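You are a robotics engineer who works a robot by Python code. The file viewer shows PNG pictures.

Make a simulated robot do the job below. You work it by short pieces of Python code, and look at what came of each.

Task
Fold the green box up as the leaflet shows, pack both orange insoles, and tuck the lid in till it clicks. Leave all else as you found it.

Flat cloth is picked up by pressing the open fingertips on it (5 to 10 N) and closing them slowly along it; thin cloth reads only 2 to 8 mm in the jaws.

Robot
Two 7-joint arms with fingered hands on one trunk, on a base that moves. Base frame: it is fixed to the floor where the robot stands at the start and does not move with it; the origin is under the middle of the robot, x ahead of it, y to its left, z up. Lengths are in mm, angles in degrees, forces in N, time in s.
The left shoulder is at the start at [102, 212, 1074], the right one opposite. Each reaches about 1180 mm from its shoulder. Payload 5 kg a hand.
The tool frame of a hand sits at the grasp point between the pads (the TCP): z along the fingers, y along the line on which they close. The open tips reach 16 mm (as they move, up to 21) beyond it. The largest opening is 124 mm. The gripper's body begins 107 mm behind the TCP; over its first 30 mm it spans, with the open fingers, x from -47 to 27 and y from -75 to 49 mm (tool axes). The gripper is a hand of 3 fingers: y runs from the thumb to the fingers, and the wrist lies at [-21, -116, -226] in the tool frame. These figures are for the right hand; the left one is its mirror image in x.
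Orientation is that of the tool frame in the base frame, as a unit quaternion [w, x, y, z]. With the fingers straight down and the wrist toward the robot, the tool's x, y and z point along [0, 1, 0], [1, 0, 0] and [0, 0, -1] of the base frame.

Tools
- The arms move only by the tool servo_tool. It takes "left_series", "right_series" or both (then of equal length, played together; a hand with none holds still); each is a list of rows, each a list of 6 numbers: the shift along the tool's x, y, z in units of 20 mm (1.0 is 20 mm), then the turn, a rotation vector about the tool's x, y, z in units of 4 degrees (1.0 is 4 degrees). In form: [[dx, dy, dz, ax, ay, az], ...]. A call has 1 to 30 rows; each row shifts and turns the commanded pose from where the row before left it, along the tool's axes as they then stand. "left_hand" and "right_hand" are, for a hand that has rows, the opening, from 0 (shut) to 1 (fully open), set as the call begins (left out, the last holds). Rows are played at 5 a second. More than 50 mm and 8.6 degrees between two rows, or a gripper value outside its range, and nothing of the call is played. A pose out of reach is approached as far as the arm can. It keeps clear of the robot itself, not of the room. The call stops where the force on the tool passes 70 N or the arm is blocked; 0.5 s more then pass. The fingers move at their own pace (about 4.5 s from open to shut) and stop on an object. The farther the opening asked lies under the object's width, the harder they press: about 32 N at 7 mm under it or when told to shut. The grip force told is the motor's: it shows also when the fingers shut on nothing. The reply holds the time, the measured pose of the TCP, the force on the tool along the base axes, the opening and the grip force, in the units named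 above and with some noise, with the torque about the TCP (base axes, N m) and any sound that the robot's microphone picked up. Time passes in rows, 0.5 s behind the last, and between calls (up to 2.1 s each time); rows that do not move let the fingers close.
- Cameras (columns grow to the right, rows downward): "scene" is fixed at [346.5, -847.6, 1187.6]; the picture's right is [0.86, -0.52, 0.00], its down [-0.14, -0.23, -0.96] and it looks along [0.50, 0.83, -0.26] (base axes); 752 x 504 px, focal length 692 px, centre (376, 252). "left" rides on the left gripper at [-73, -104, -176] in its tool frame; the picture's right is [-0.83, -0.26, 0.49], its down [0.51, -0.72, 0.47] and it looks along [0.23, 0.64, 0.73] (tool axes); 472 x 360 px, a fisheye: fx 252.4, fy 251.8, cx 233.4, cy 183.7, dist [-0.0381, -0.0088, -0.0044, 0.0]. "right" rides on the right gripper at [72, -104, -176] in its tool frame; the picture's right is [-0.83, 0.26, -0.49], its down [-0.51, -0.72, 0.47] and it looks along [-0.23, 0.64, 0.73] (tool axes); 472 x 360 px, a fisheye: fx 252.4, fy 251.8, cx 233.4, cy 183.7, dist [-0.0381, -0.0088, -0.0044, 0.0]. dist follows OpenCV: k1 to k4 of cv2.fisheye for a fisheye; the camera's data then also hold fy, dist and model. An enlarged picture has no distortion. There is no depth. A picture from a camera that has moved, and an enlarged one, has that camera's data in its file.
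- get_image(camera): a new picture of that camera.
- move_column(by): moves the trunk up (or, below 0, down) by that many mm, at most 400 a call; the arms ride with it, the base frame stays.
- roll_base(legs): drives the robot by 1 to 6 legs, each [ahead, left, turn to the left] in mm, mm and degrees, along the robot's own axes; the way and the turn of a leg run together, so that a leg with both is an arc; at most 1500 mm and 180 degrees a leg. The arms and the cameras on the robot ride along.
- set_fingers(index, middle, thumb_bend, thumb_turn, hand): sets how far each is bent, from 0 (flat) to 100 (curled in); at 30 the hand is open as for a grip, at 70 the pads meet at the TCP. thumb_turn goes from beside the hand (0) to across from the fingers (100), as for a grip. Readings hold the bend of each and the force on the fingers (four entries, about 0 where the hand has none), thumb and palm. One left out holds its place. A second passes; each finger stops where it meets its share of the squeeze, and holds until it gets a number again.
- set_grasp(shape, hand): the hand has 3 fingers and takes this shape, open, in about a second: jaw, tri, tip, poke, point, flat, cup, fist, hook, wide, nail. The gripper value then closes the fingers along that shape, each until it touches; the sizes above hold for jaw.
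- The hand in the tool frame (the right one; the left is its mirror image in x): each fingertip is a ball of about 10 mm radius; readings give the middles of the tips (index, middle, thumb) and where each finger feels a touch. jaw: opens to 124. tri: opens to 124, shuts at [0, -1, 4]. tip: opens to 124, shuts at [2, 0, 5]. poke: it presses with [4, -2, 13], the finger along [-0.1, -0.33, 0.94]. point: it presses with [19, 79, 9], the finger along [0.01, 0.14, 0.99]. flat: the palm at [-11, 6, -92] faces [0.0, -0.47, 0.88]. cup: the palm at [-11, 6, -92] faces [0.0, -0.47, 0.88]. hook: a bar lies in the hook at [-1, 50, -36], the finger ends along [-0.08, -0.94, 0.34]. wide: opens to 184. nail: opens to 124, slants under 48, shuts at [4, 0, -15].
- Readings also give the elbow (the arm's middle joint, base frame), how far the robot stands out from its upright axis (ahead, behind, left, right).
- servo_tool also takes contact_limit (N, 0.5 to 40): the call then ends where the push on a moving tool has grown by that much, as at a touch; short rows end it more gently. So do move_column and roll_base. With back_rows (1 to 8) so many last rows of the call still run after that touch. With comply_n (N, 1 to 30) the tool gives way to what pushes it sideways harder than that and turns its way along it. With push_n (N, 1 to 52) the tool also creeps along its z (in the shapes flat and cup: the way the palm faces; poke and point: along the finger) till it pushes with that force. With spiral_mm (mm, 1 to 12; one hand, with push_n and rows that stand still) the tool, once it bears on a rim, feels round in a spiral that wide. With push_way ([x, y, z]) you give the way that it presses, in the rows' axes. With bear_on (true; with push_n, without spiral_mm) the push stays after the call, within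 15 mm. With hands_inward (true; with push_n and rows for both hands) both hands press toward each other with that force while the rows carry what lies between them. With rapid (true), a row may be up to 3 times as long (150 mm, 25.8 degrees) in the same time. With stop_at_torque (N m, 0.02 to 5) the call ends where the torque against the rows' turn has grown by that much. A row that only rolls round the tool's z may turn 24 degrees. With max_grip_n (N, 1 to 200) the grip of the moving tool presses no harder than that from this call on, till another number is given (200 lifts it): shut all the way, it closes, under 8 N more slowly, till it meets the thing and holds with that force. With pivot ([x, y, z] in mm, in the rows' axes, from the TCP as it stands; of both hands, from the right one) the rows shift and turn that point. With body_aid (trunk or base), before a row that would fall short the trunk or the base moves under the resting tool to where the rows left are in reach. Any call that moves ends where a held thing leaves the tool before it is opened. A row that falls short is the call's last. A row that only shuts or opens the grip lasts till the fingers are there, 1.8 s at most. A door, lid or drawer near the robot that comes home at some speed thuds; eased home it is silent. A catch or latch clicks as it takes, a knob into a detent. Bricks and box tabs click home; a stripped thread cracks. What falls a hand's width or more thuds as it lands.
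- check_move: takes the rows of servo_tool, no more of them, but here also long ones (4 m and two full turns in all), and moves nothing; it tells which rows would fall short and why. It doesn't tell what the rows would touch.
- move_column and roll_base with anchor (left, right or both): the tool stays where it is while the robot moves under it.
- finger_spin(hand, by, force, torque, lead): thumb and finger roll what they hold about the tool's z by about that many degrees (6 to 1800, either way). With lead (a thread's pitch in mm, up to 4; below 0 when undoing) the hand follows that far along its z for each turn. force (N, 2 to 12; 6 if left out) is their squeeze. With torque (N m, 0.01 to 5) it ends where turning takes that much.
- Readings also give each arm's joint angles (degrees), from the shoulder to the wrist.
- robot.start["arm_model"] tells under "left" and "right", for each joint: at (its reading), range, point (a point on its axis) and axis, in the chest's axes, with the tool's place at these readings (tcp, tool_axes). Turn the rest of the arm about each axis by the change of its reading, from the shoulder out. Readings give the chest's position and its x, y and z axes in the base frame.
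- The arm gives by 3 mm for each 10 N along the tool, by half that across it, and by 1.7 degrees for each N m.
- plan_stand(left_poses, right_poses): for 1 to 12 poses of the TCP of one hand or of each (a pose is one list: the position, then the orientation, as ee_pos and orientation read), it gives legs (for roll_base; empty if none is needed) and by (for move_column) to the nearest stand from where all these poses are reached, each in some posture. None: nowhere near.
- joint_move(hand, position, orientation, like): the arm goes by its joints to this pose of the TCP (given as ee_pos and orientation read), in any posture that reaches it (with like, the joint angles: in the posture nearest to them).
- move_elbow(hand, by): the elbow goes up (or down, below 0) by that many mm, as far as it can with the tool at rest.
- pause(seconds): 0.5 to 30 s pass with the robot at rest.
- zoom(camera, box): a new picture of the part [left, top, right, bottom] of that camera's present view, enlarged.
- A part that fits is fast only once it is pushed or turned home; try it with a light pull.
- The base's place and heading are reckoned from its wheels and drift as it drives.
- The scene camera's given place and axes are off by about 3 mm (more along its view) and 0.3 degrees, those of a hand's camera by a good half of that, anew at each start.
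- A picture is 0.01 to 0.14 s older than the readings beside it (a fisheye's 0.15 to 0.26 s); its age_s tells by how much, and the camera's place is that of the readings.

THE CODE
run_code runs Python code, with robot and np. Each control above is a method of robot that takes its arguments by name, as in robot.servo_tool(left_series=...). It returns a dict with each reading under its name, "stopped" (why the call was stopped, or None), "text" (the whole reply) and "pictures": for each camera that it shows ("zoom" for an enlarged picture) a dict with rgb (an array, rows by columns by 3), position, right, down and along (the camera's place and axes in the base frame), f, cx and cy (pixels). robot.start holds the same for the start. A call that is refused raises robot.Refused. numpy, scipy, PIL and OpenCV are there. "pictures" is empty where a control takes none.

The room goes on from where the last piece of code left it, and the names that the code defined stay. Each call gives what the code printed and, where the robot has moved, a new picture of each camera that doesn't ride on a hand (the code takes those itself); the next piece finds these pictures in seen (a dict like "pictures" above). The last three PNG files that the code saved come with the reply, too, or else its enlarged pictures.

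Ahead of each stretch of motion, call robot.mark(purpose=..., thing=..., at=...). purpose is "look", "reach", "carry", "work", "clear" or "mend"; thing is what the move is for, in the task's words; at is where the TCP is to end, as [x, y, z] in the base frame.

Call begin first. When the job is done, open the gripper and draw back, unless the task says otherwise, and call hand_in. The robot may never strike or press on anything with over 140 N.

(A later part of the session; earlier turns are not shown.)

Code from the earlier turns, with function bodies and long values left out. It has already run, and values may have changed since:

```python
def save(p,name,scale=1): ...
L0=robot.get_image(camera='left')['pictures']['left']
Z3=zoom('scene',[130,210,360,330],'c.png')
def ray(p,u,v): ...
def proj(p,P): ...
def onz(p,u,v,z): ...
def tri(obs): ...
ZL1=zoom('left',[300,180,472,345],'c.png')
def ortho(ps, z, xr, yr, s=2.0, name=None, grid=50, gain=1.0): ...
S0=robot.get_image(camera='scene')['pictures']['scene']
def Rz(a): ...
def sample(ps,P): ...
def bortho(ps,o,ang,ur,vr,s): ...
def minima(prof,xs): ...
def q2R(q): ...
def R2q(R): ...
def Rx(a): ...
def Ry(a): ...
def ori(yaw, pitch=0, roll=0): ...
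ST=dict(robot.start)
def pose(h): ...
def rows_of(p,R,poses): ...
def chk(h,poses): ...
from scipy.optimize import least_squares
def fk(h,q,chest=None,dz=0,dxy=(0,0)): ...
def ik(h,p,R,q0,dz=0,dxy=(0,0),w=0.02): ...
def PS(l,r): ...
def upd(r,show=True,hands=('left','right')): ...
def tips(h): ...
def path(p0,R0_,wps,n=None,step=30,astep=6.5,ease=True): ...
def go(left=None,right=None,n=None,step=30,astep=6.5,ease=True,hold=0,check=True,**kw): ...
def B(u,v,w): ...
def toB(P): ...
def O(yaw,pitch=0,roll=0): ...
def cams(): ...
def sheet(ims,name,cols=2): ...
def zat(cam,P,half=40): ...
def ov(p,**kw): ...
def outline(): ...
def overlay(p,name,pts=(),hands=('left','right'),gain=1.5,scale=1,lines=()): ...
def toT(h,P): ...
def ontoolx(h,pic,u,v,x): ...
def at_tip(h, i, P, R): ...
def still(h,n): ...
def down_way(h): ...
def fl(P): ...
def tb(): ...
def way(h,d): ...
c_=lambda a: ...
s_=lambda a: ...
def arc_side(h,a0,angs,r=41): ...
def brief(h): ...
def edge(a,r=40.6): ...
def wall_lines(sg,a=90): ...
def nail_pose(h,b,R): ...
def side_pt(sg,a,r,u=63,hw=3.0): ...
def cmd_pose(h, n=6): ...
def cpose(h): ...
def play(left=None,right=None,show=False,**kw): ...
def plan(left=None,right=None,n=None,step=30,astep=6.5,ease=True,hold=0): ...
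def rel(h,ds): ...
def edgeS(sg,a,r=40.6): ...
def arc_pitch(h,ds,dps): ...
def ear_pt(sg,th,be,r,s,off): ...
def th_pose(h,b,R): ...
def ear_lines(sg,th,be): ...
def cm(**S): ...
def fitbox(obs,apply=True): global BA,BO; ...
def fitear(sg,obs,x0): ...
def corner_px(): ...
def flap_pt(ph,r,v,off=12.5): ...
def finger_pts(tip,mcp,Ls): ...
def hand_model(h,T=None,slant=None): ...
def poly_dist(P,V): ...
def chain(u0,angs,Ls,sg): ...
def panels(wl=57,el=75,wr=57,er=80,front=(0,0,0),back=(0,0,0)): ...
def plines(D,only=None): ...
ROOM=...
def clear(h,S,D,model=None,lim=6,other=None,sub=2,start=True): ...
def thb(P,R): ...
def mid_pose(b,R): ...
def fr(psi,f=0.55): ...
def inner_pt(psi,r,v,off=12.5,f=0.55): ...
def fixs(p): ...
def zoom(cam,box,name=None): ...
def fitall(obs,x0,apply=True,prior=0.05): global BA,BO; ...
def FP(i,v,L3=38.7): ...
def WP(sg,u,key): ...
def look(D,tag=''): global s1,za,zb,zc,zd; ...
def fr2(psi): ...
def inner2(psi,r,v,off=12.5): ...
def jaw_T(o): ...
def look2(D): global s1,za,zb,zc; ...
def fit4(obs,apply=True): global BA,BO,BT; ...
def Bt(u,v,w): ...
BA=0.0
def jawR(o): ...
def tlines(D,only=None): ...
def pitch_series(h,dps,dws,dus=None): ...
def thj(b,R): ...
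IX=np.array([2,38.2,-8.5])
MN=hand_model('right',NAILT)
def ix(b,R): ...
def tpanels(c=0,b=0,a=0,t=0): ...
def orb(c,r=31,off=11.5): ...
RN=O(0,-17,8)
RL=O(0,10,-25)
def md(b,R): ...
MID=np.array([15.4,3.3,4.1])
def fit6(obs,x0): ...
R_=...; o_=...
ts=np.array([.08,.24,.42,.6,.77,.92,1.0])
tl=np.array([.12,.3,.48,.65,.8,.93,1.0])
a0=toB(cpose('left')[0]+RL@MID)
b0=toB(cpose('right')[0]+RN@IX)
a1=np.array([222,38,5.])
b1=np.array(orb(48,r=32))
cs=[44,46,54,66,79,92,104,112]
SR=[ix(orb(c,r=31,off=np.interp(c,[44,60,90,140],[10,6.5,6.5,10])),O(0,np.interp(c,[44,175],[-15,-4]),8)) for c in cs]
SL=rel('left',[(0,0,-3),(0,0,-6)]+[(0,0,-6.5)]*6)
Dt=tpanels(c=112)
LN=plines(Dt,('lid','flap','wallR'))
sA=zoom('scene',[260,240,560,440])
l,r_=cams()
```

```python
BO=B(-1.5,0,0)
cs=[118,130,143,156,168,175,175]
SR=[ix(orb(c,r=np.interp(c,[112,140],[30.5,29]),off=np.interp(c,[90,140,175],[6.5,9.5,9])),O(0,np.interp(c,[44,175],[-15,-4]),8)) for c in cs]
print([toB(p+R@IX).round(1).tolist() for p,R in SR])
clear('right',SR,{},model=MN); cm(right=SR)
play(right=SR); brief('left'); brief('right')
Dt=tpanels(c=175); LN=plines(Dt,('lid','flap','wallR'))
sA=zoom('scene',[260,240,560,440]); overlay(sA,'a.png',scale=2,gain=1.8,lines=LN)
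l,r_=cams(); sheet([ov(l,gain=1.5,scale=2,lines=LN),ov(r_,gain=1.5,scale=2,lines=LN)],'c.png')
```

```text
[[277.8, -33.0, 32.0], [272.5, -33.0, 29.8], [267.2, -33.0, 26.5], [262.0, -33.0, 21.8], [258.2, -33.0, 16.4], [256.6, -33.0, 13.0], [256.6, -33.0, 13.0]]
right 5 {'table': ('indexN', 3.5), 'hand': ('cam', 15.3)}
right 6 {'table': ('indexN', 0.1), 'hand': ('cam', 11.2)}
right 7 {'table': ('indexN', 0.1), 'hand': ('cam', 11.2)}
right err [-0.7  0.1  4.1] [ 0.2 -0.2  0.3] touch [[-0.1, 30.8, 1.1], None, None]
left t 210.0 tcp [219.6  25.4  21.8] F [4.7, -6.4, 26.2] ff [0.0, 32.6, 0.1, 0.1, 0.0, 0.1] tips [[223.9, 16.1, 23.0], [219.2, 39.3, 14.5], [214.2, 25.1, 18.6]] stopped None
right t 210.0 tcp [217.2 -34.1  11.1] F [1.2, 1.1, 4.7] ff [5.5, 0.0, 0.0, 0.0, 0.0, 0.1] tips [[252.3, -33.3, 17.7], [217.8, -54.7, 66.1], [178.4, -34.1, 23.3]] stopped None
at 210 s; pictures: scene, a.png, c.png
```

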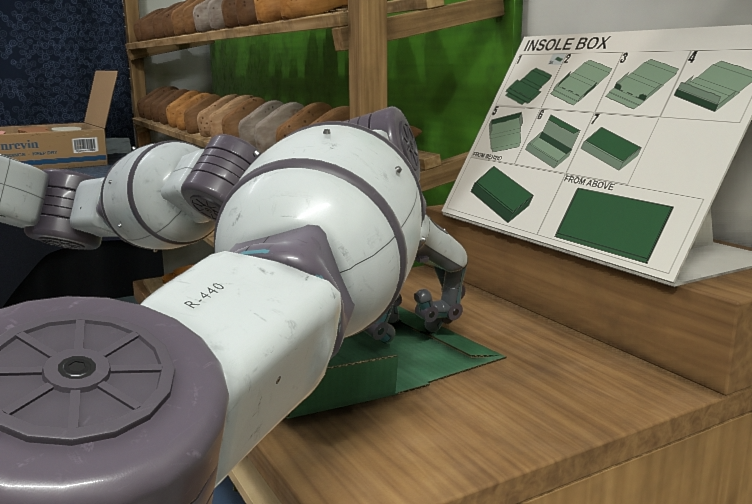

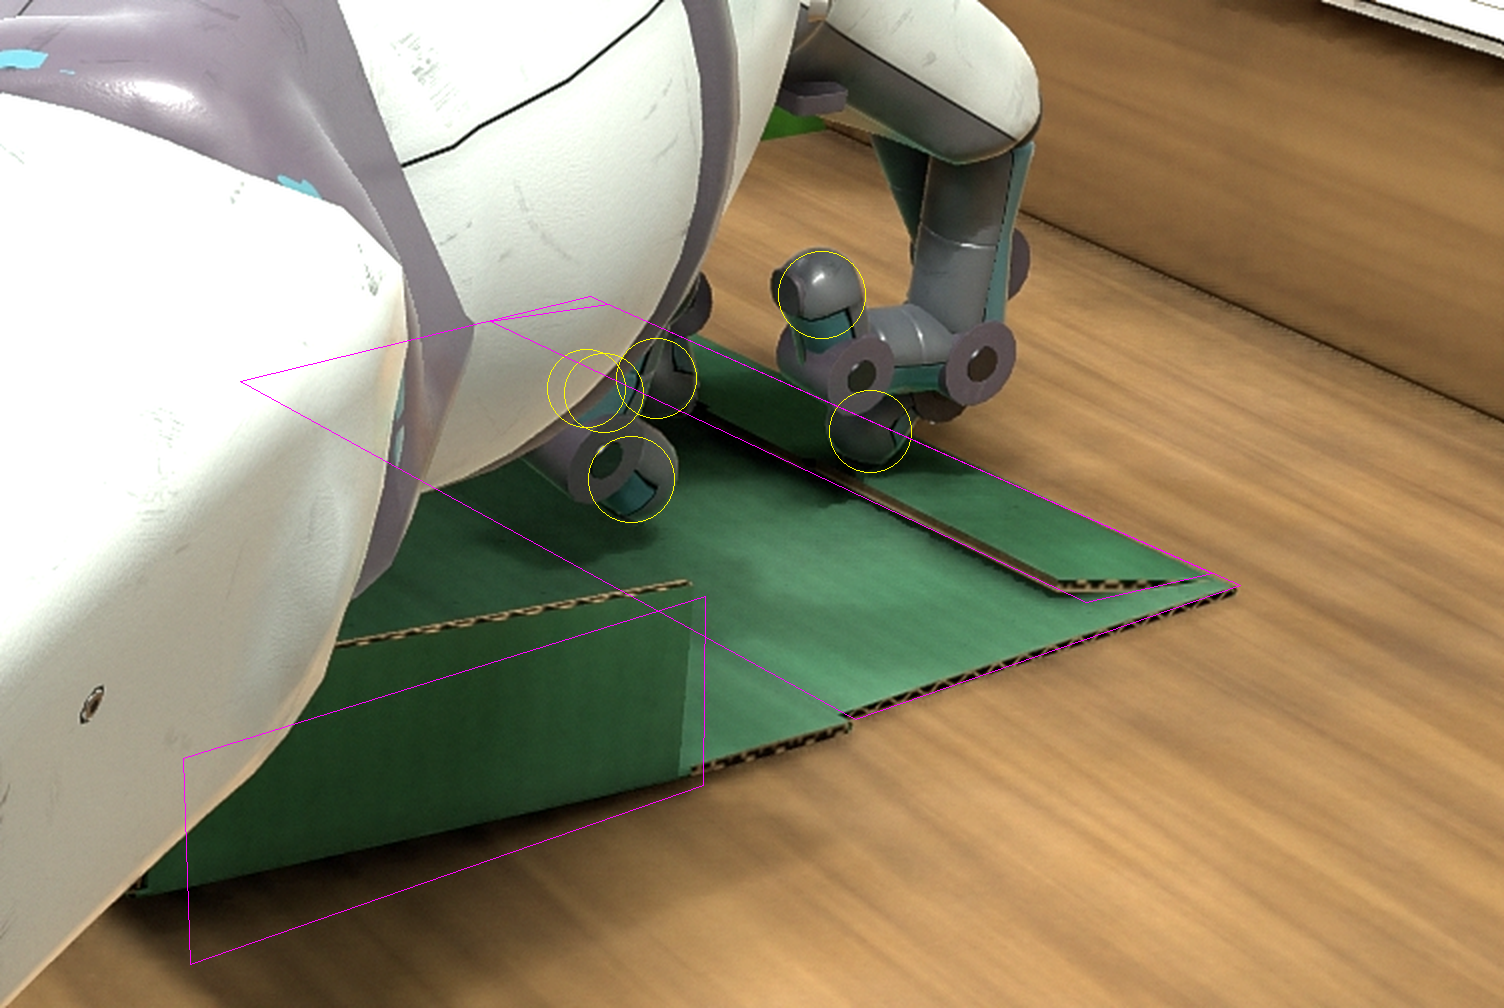

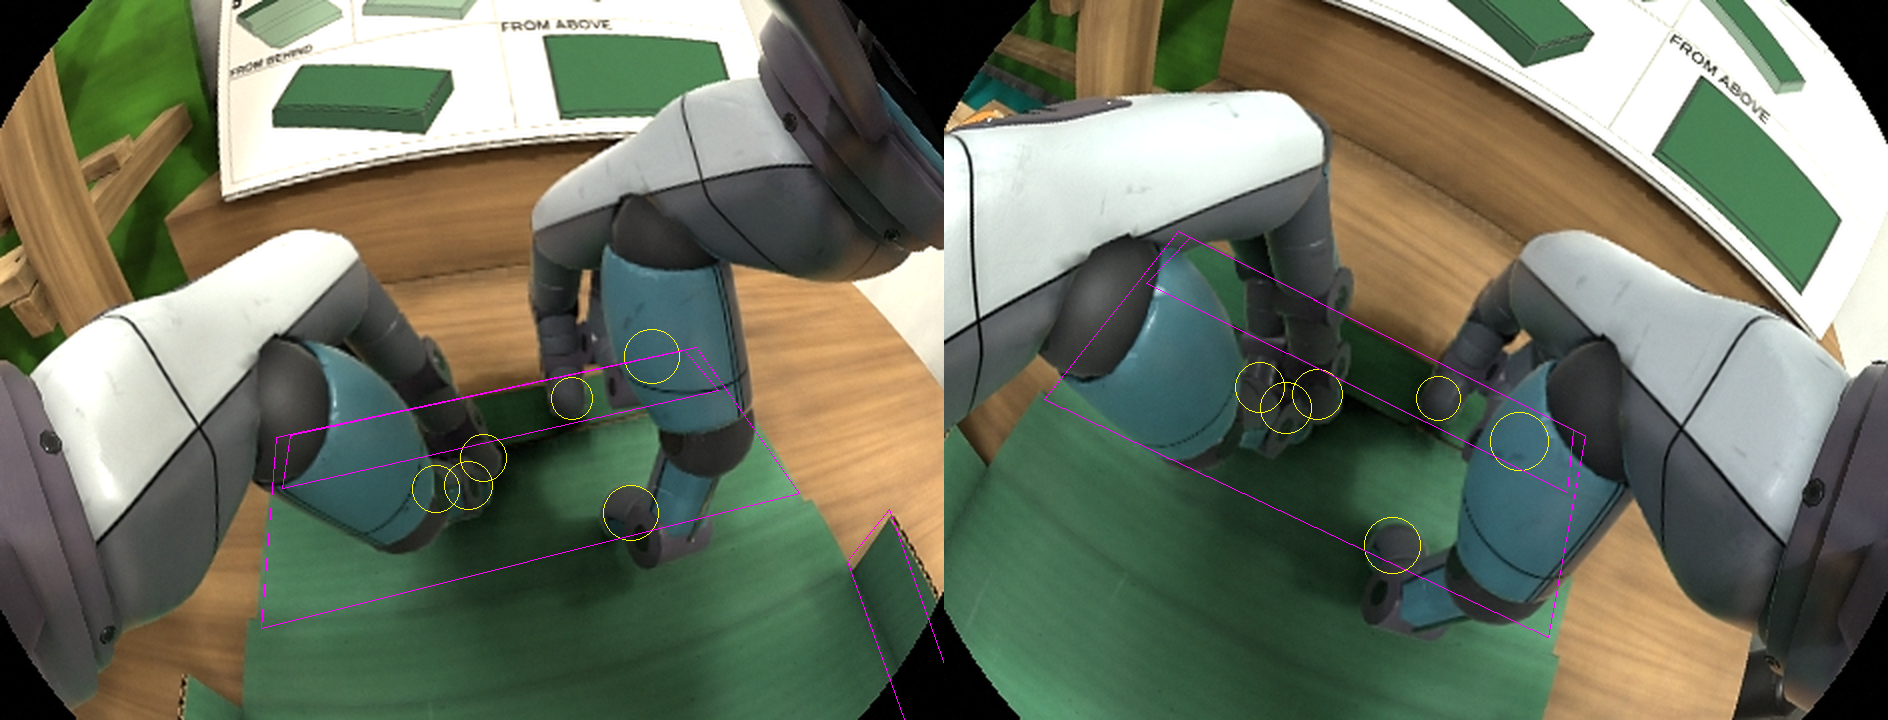

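```python
SR=[ix((256.5,-33,9.5),O(0,-4,8))]*2+[ix(orb(c,r=31,off=o),O(0,p,8)) for c,o,p in((165,12,-5),(143,12,-7),(118,11,-9),(95,10,-11),(80,12,-13))]
cm(right=SR); play(right=SR); brief('left'); brief('right')
Dt=tpanels(c=88); LN=plines(Dt,('lid','flap'))
sA=zoom('scene',[400,260,550,380]); overlay(sA,'a.png',scale=1.3,gain=1.8,lines=LN)
ortho([L0,ZL1],887,(540,870),(50,240),s=3.5,name='b.png',grid=25,gain=1.2)
sheet([ov(L0,hands=(),scale=2),ov(ZL1,hands=(),scale=1.6)],'c.png')
```

```text
right err [ 2.1 -0.6 -2.3] [ 0.1  0.3 -0.2] touch None
left t 212.7 tcp [219.8  25.7  21.8] F [5.8, -4.1, 25.7] ff [0.0, 33.6, 0.0, 0.0, 0.0, 0.1] tips [[224.1, 16.4, 23.0], [219.5, 40.0, 16.4], [214.9, 25.2, 19.4]] stopped None
right t 212.7 tcp [264.8 -35.8  27.7] F [0.4, -0.6, 0.2] ff [0.0, 0.0, 0.0, 0.0, 0.0, 0.0] tips [[303.3, -34.0, 26.4], [274.7, -56.3, 81.9], [228.5, -36.4, 46.0]] stopped None
at 213 s; pictures: scene, a.png, b.png, c.png
```

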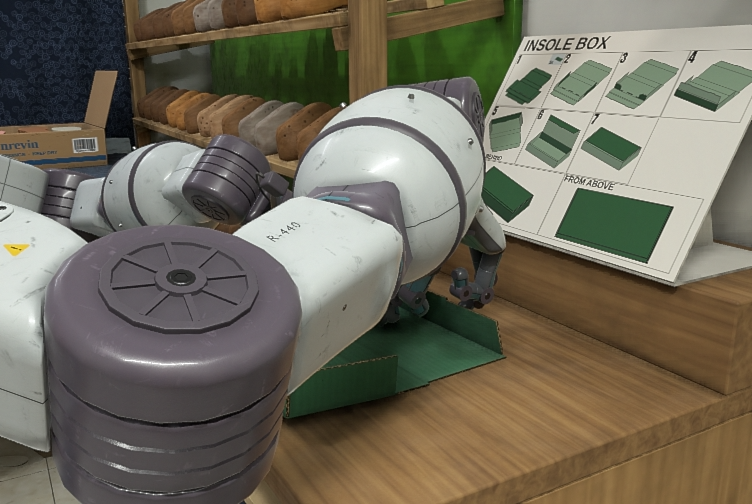

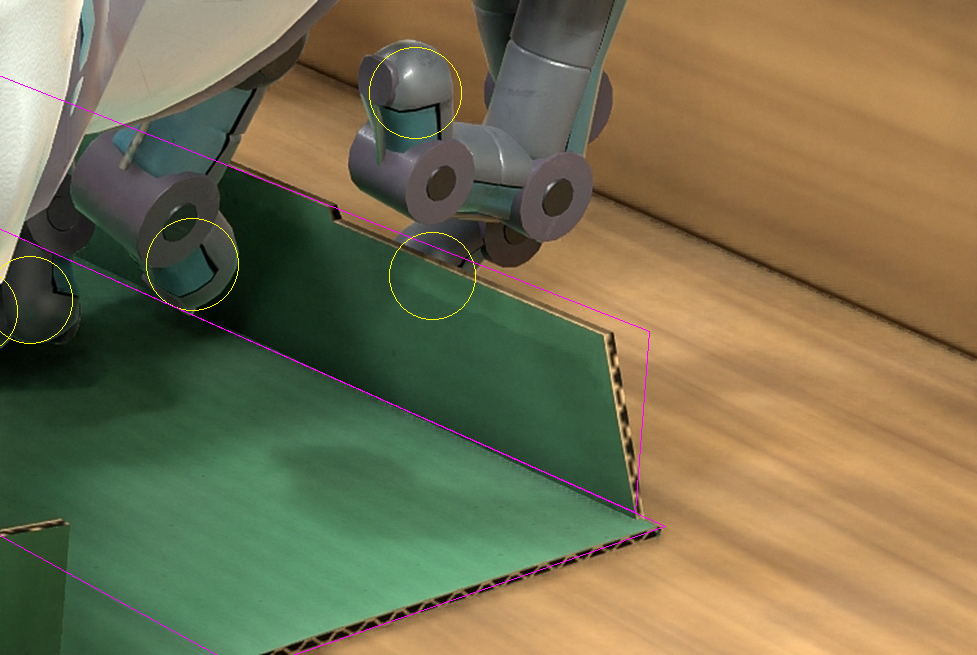

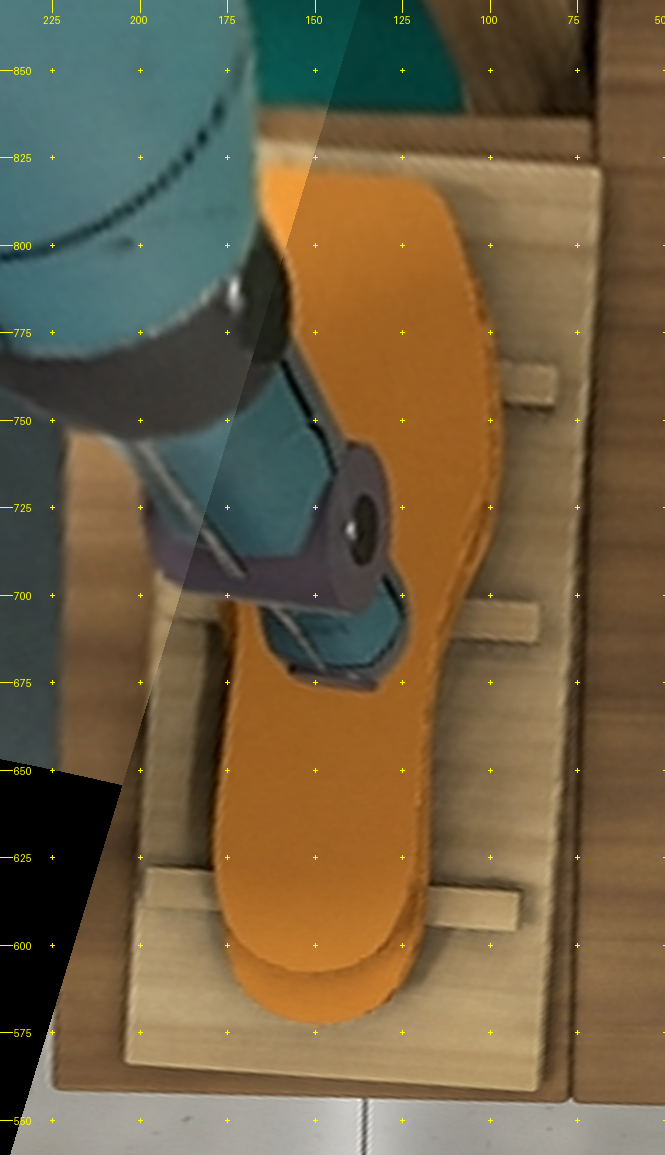

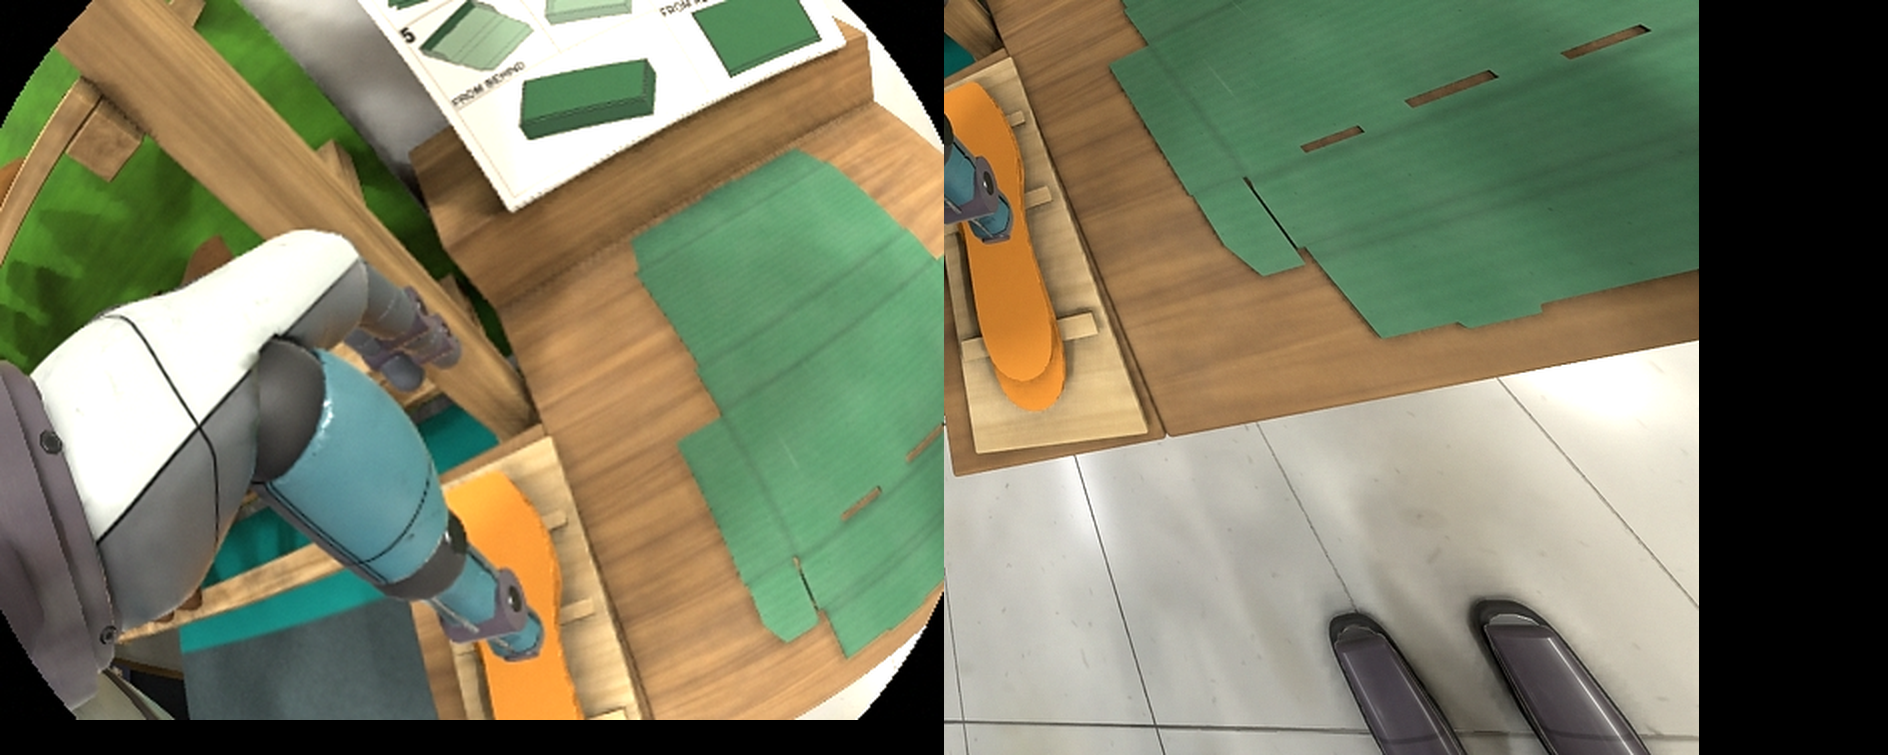

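```python
def onv(p,u,v,vv):
    o,d=ray(p,u,v); ob=toB(o); db=d@Rz(BA); return ob+db*(vv-ob[1])/db[1]
t=onv(sA,608/1.3,335/1.3,-110); c0=onv(sA,641/1.3,521/1.3,-122); print(t,c0,np.degrees(np.arctan2(t[2]-c0[2],t[0]-c0[0])))
def bear(p,u,v):
    o,d=ray(p,u,v); return o[:2],d[:2]/np.linalg.norm(d[:2])
def isect(a,b):
    t=np.linalg.solve(np.c_[a[1],-b[1]],b[0]-a[0]); return a[0]+t[0]*a[1]
for su in(351,387):
    for lu,lv in((300,305),(330,255)):
        print(su,lu,isect(bear(S0,su,200),bear(L0,lu/2,lv/2)).round(0))
overlay(S0,'a.png',scale=1.8,hands=(),gain=1.3)
overlay(Z3,'b.png',scale=1.8,hands=(),gain=1.3)
```

```text
[ 281.94712072 -110.           40.1376113 ] [ 281.98966846 -122.            1.70160836] 90.06342502648538
351 300 [901. 153.]
351 330 [872. 100.]
387 300 [1010.  213.]
387 330 [962. 136.]
at 213 s; pictures: a.png, b.png
```

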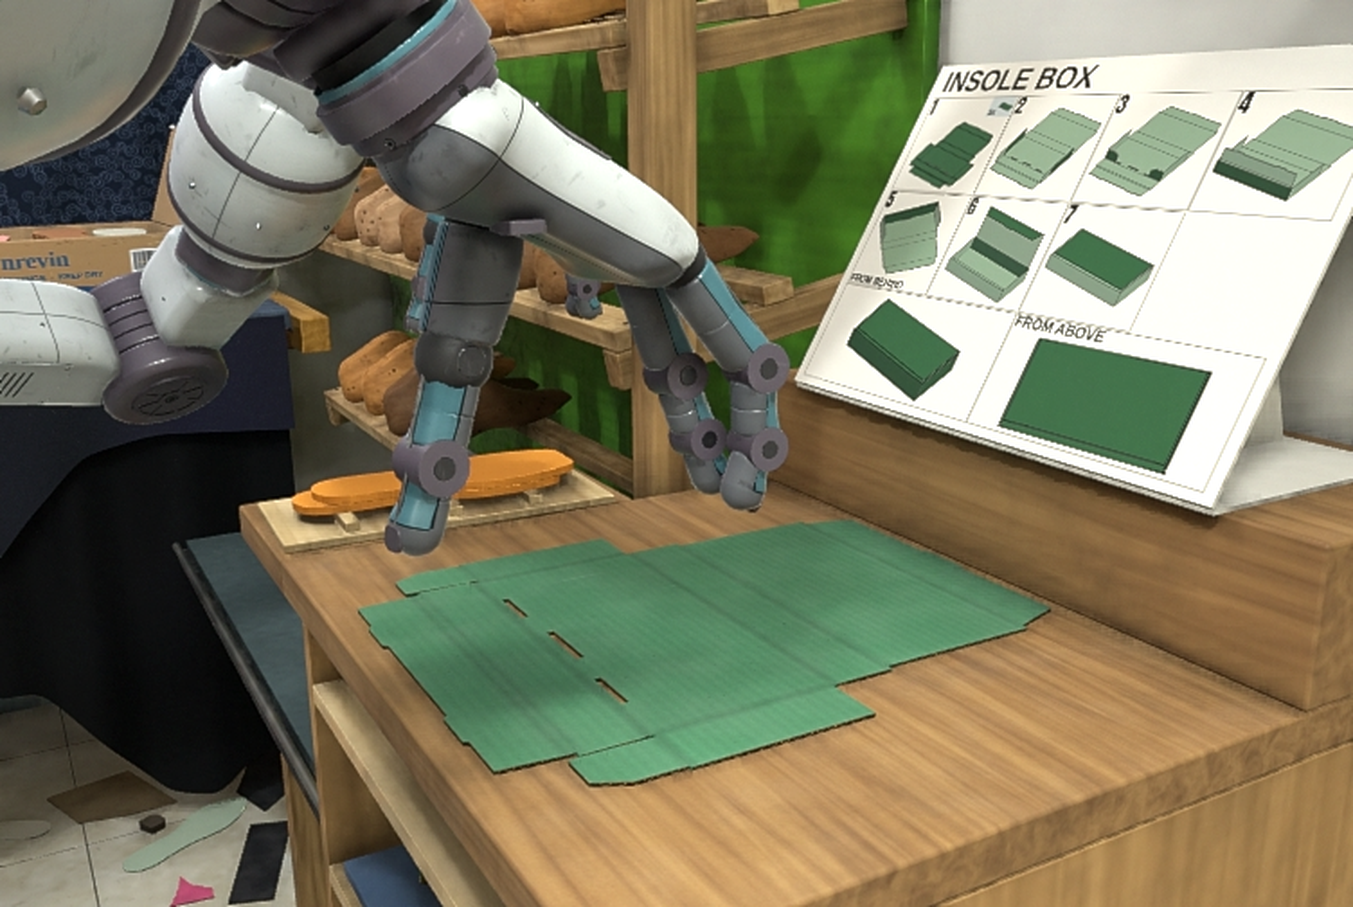

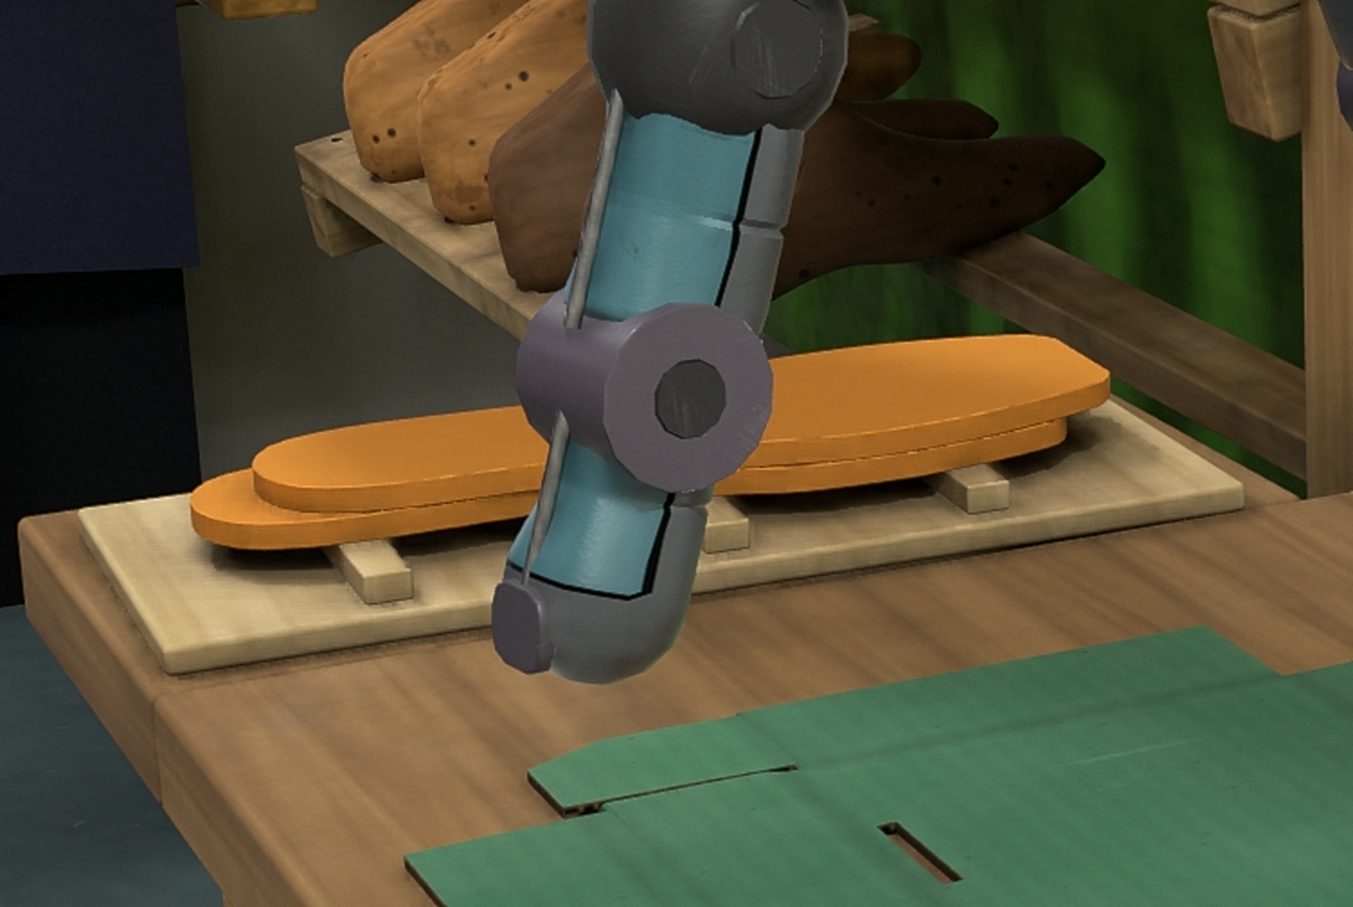

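```python
RI=ori(-93,0,0)
pl,Rl=cpose('left'); pm=pose('left')[0]
HOV=np.array([727,138,945.])
SL=[(pl+[0,0,6],Rl),(pl+[0,0,14],Rl),(pm+[-1,1,9],Rl),(pm+[-5,4,24],Rl)]
SL+=path(*SL[-1],[(pm+[-20,30,60],Rl),(np.array([745,0,965.]),ori(-42,5,-12)),(HOV,RI)],n=16)
pr,Rr=cpose('right')
SR=path(pr,Rr,[(pr+[2,0,20],Rr),(B(262,-30,88),O(0,-10,4))],n=5); SR+=[SR[-1]]*(len(SL)-5)
Dt=tpanels(a=2,b=6,c=90)
clear('left',SL[3:],Dt,model=hand_model('left',jaw_T(50)),other=SR[3:],start=False)
ROOM['post']=([885,95,700],[970,900,1500])
clear('left',SL[10:],Dt,model=hand_model('left',jaw_T(105)),other=SR[10:],start=False,lim=25)
cm(left=SL+[(np.array([727,138,884.]),RI)],right=SR+[SR[-1]])
```

```text
left 0 {'flap': ('middle2', 0.2)}
left 1 {'flap': ('middle2', 4.7)}
at 213 s; pictures: scene
```

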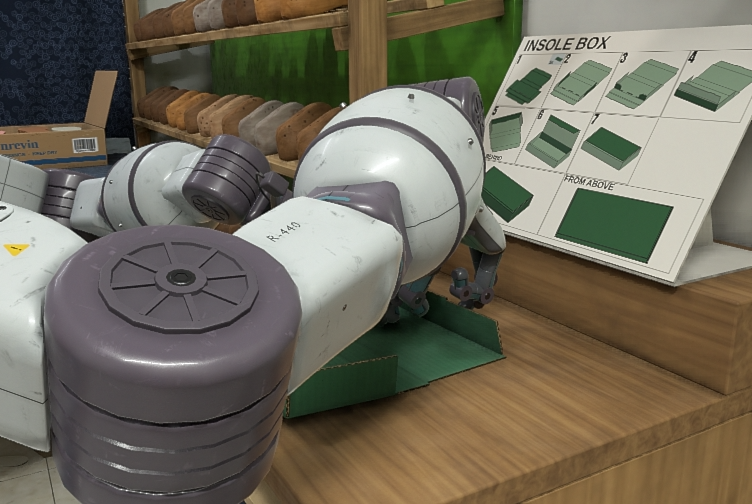

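```python
robot.mark(purpose='reach',thing='both orange insoles',at=[727,138,884])
play(left=SL,right=SR,left_hand=0.85); brief('left'); brief('right')
upd(robot.set_grasp(shape='jaw',hand='right'),False); print(ST['left_gripper_width'],tips('left').round(1))
sA=zoom('scene',[260,240,560,440]); overlay(sA,'a.png',scale=2,gain=1.8,lines=plines(Dt,('lid','flap','wallR')))
l,r_=cams(); sheet([ov(l,gain=1.3,scale=2),ov(r_,gain=1.5,scale=2)],'c.png')
LI=l; zi1=zat('left',[735,138,885],75); zi2=zat('left',[630,145,885],85)
ortho([l,zi2,zi1],887,(540,870),(50,240),s=3.5,name='b.png',grid=25,gain=1.2)
```

```text
left err [ 0.7  0.3 -0.2] [-0.6  0.4 -0.1] touch None
right err [ 0.2 -0.4 -0.2] [-0.1 -0.1  0.1] touch None
left t 217.9 tcp [195.1 311.5  85.6] F [0.6, 0.4, 0.1] ff [0.0, 0.0, 0.1, 0.1, 0.1, 0.1] tips [[178.2, 249.1, 81.6], [202.3, 247.2, 81.1], [204.3, 374.5, 80.1]] stopped None
right t 217.9 tcp [262.2 -30.4  87.8] F [0.5, -0.3, 0.0] ff [0.0, 0.0, 0.0, 0.1, 0.0, 0.0] tips [[300.7, -28.6, 88.7], [268.8, -46.8, 143.8], [224.9, -29.6, 103.9]] stopped None
105.4 [[716.7  74.6 940.7]
 [740.9  74.9 940.2]
 [731.1 201.9 939.2]]
at 221 s; pictures: scene, a.png, c.png, b.png
```

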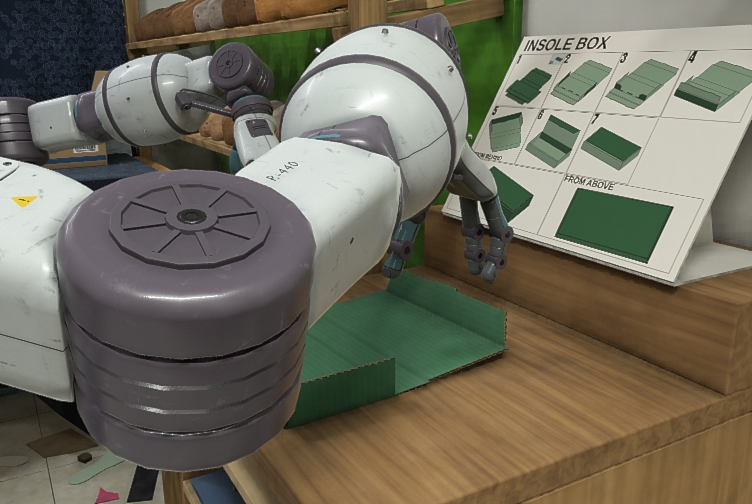

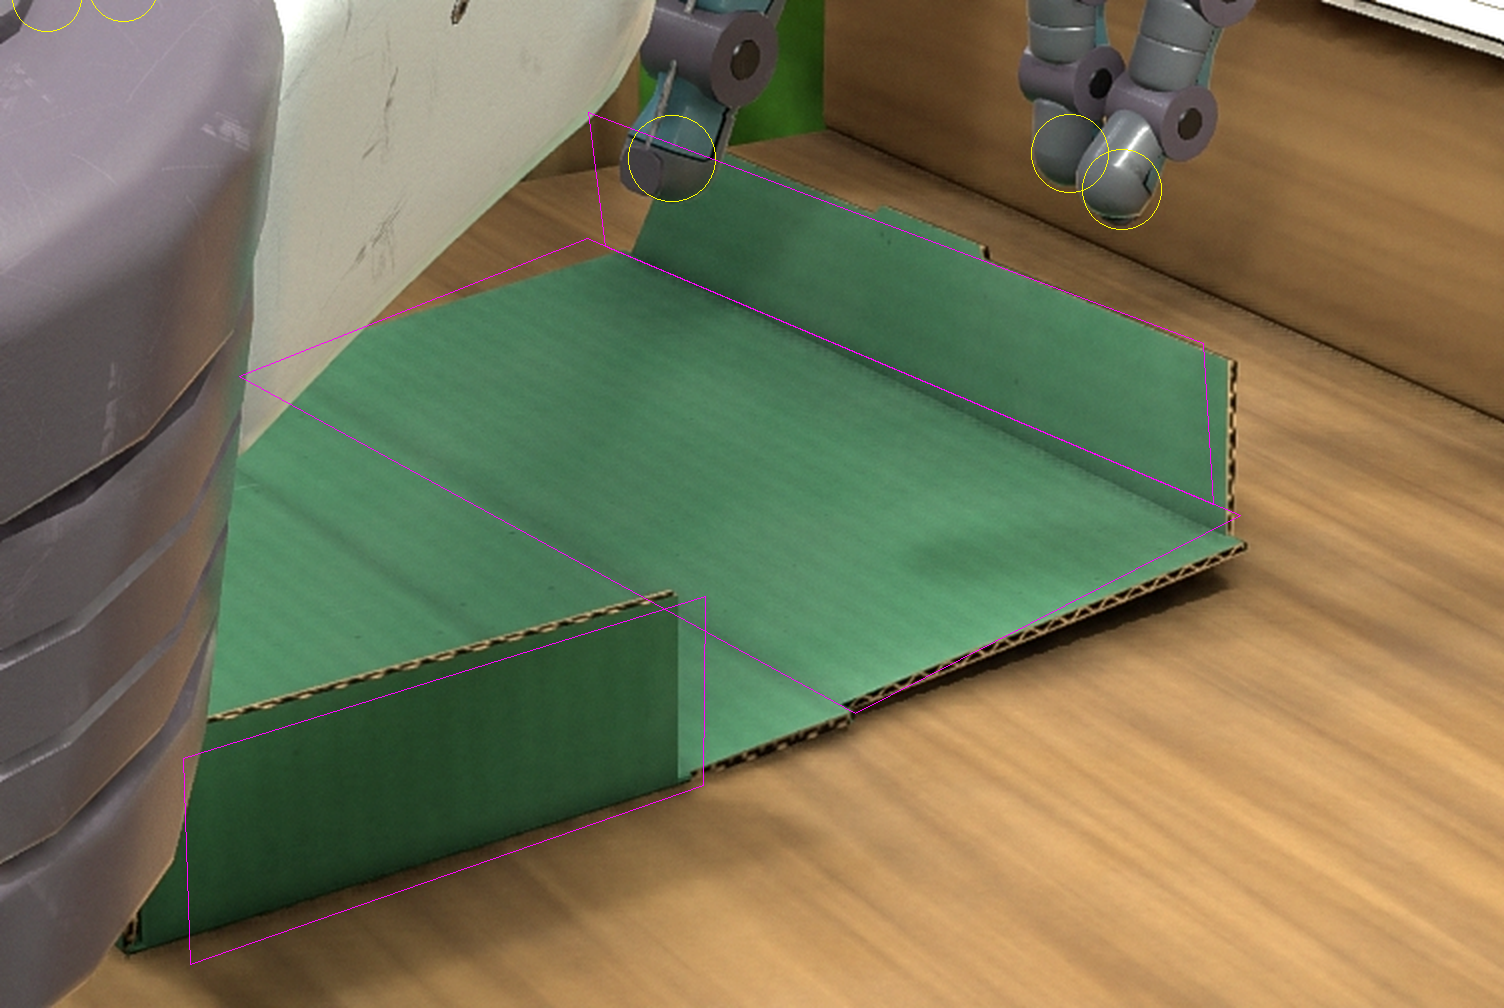

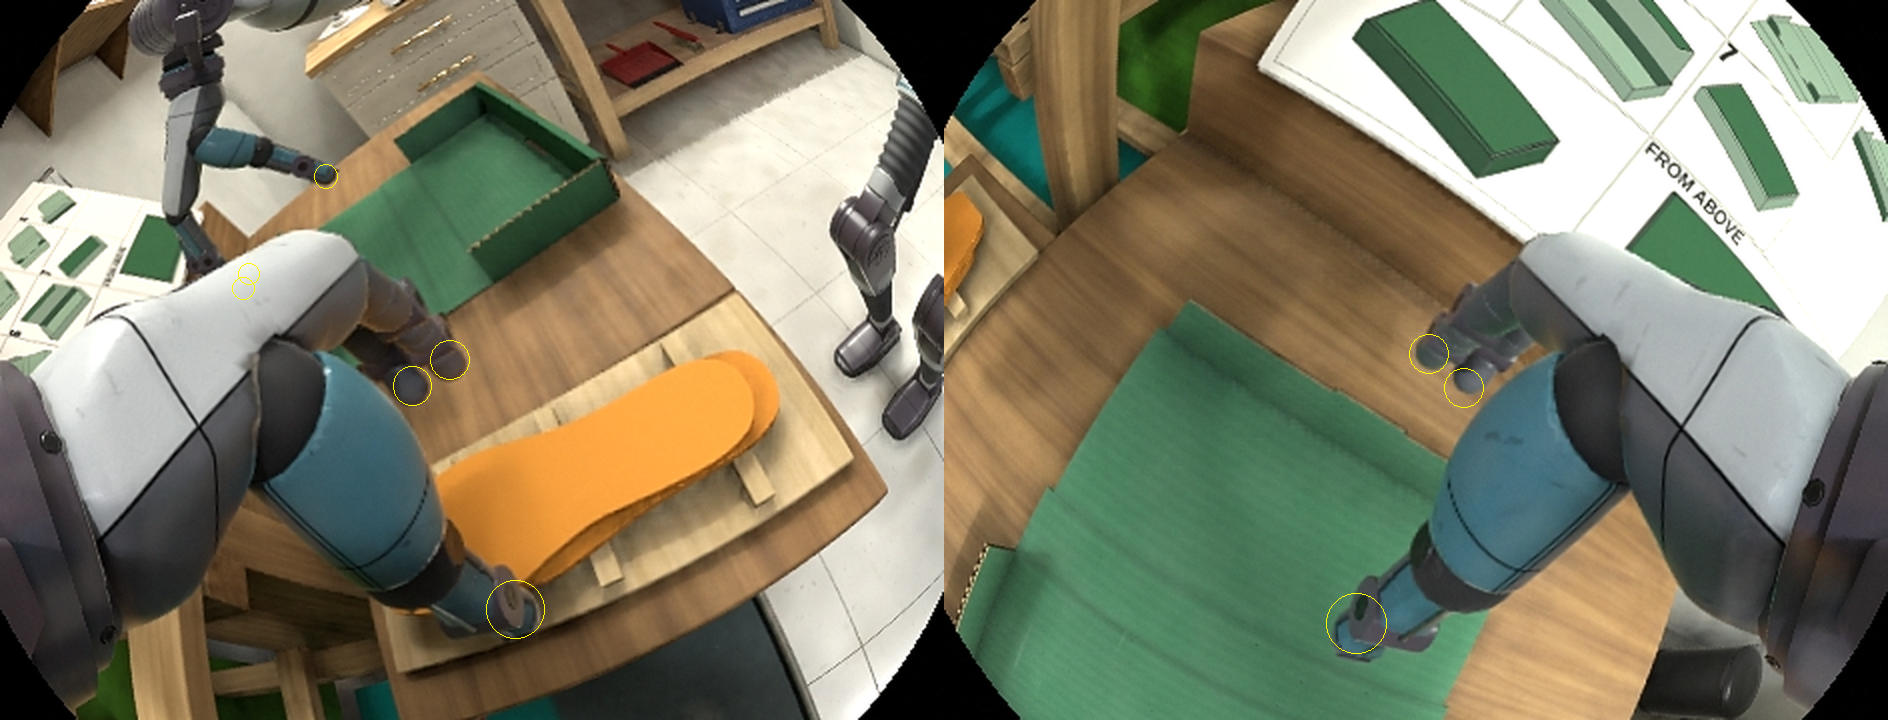

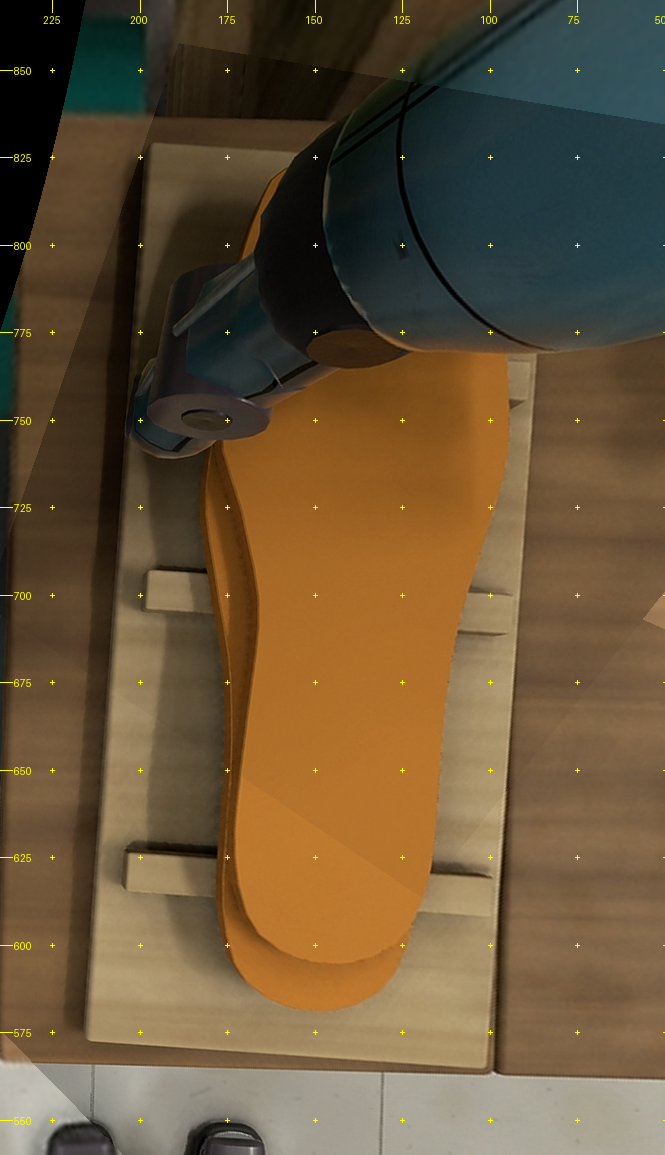

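```python
def opx(c,r,z=887): return np.array([870-r/3.5,240-c/3.5,z])
def tri_rays(rs):
    A=sum(np.eye(3)-np.outer(d,d) for o,d in rs); b=sum((np.eye(3)-np.outer(d,d))@o for o,d in rs); P=np.linalg.solve(A,b)
    return P.round(1),[round(float(np.linalg.norm(np.cross(d,P-o))),1) for o,d in rs]
def rr(cam,P): d=P-cam['position']; return np.array(cam['position']),d/np.linalg.norm(d)
for nm,a,b,c in(('rail right-near',(517,930),(492,916),(363,576)),('board corner',(537,1088),(488,1066),(168,655)),('table corner',(570,1101),(495,1073),(157,700)),('heel top',(315,971),(333,963),(251,467)),('heel lower',(325,1023),(318,1010),(190,500))):
    print(nm,tri_rays([rr(ZL1,opx(*a)),rr(LI,opx(*b)),ray(Z3,c[0]/1.8,c[1]/1.8)]))
print(Z3['position'],sA['position'])
zb_=zat('left',B(60,0,15),70)
P_=[(126,953,(-1.5,-132.5,0)),(677,596,(123.5,-133,43)),(678,779,(123.5,-133,2)),(852,713,(168,-131.2,3.5))]
fitbox([(sA,u/2,v/2,b) for u,v,b in P_]+[(r_,(1047-944)/2,487/2,(168,131.2,3.5)),(r_,(987-944)/2,546/2,(123.5,131.4,43)),(l,470/2,251/2,(123.5,131.4,43)),(l,396/2,141/2,(123.5,-131.4,43))])
print(onv(sA,1246/2,545/2,-126.7),onv(sA,1232/2,362/2,-110),onv(sA,1231/2,536/2,-122))
overlay(zb_,'b.png',scale=2,gain=1.8,lines=plines(tpanels(b=4,c=90),('wallL','wallR','outer','rear')))
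```

```text
rail right-near (array([605.1,  93.3, 874.9]), [2.9, 1.4, 2.1])
board corner (array([556.3,  89. , 865.5]), [3.5, 1.8, 2.6])
table corner (array([550.6,  81.1, 857.5]), [3.4, 1.3, 2.8])
heel top (array([594.7, 147.1, 889.8]), [2.3, 1.3, 1.2])
heel lower (array([579. , 147.8, 883. ]), [2.2, 1.1, 1.1])
[ 346.5 -847.6 1187.6] [ 346.5 -847.6 1187.6]
fit [ 563.95 -179.03    2.23] [2.6 0.7 1.1 1.8 1.2 1.7 1.5 2.6]
[ 285.21587602 -126.7          14.15187993] [ 294.21667169 -110.           51.5641554 ] [ 284.97658804 -122.           14.75428966]
at 223 s; pictures: b.png
```

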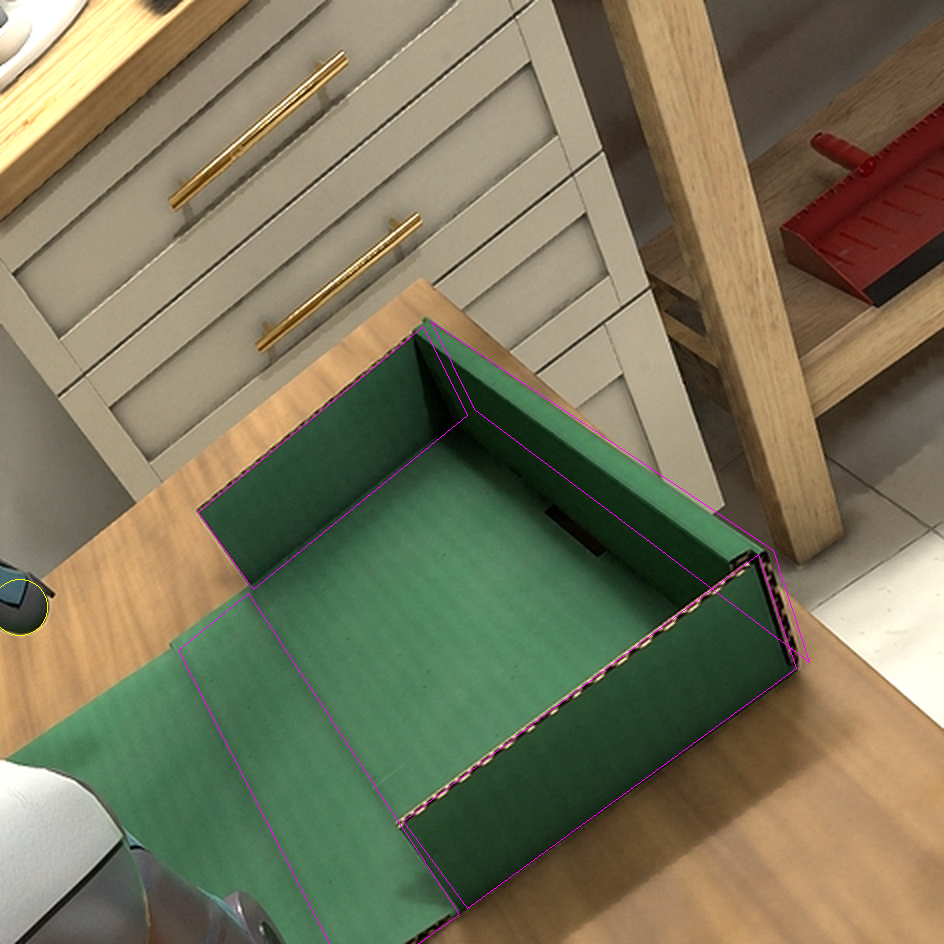

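```python
RI=ori(-96,0,0); G=np.array([733,139.5,886.])
S=path(*cpose('left'),[(G+[-1,0,30],RI),(G,RI)],n=5)
cm(left=S); play(left=S); print(tips('left').round(1),ST['left_ft_force'])
play(left=[cpose('left')]*3,left_hand=0.0,max_grip_n=10); print(tips('left').round(1),ST['left_ft_force'],ST['left_gripper_width'],ST['left_grasp_force'],ST['left_finger forces'])
l,r_=cams(); zi1=zat('left',[725,138,885],85); zi2=zat('right',[760,138,885],40)
sheet([ov(zi1,gain=1.3,scale=1.8),ov(l,gain=1.3,scale=2)],'c.png')
```

```text
left err [ 0.8  0.  -1.9] [0.5 0.2 0.4] touch None
[[719.9  76.4 878.9]
 [744.1  75.6 878.5]
 [739.9 202.9 879.7]] [0.2, 0.3, 0.0]
left err [ 1.1 -0.5 -1.6] [-0.1 -0.2 -0.1] touch [[-8.5, 38.1, 6.2], [14.7, 38.4, 6.0], [-0.8, -43.2, 4.3]]
[[721.6  95.7 879.6]
 [744.9  93.4 879.9]
 [738.5 191.  880.9]] [0.0, -0.3, 0.4] 75.1 10.2 [6.3, 3.1, 0.1, 0.0, 9.3, 0.0]
at 228 s; pictures: scene, c.png
```

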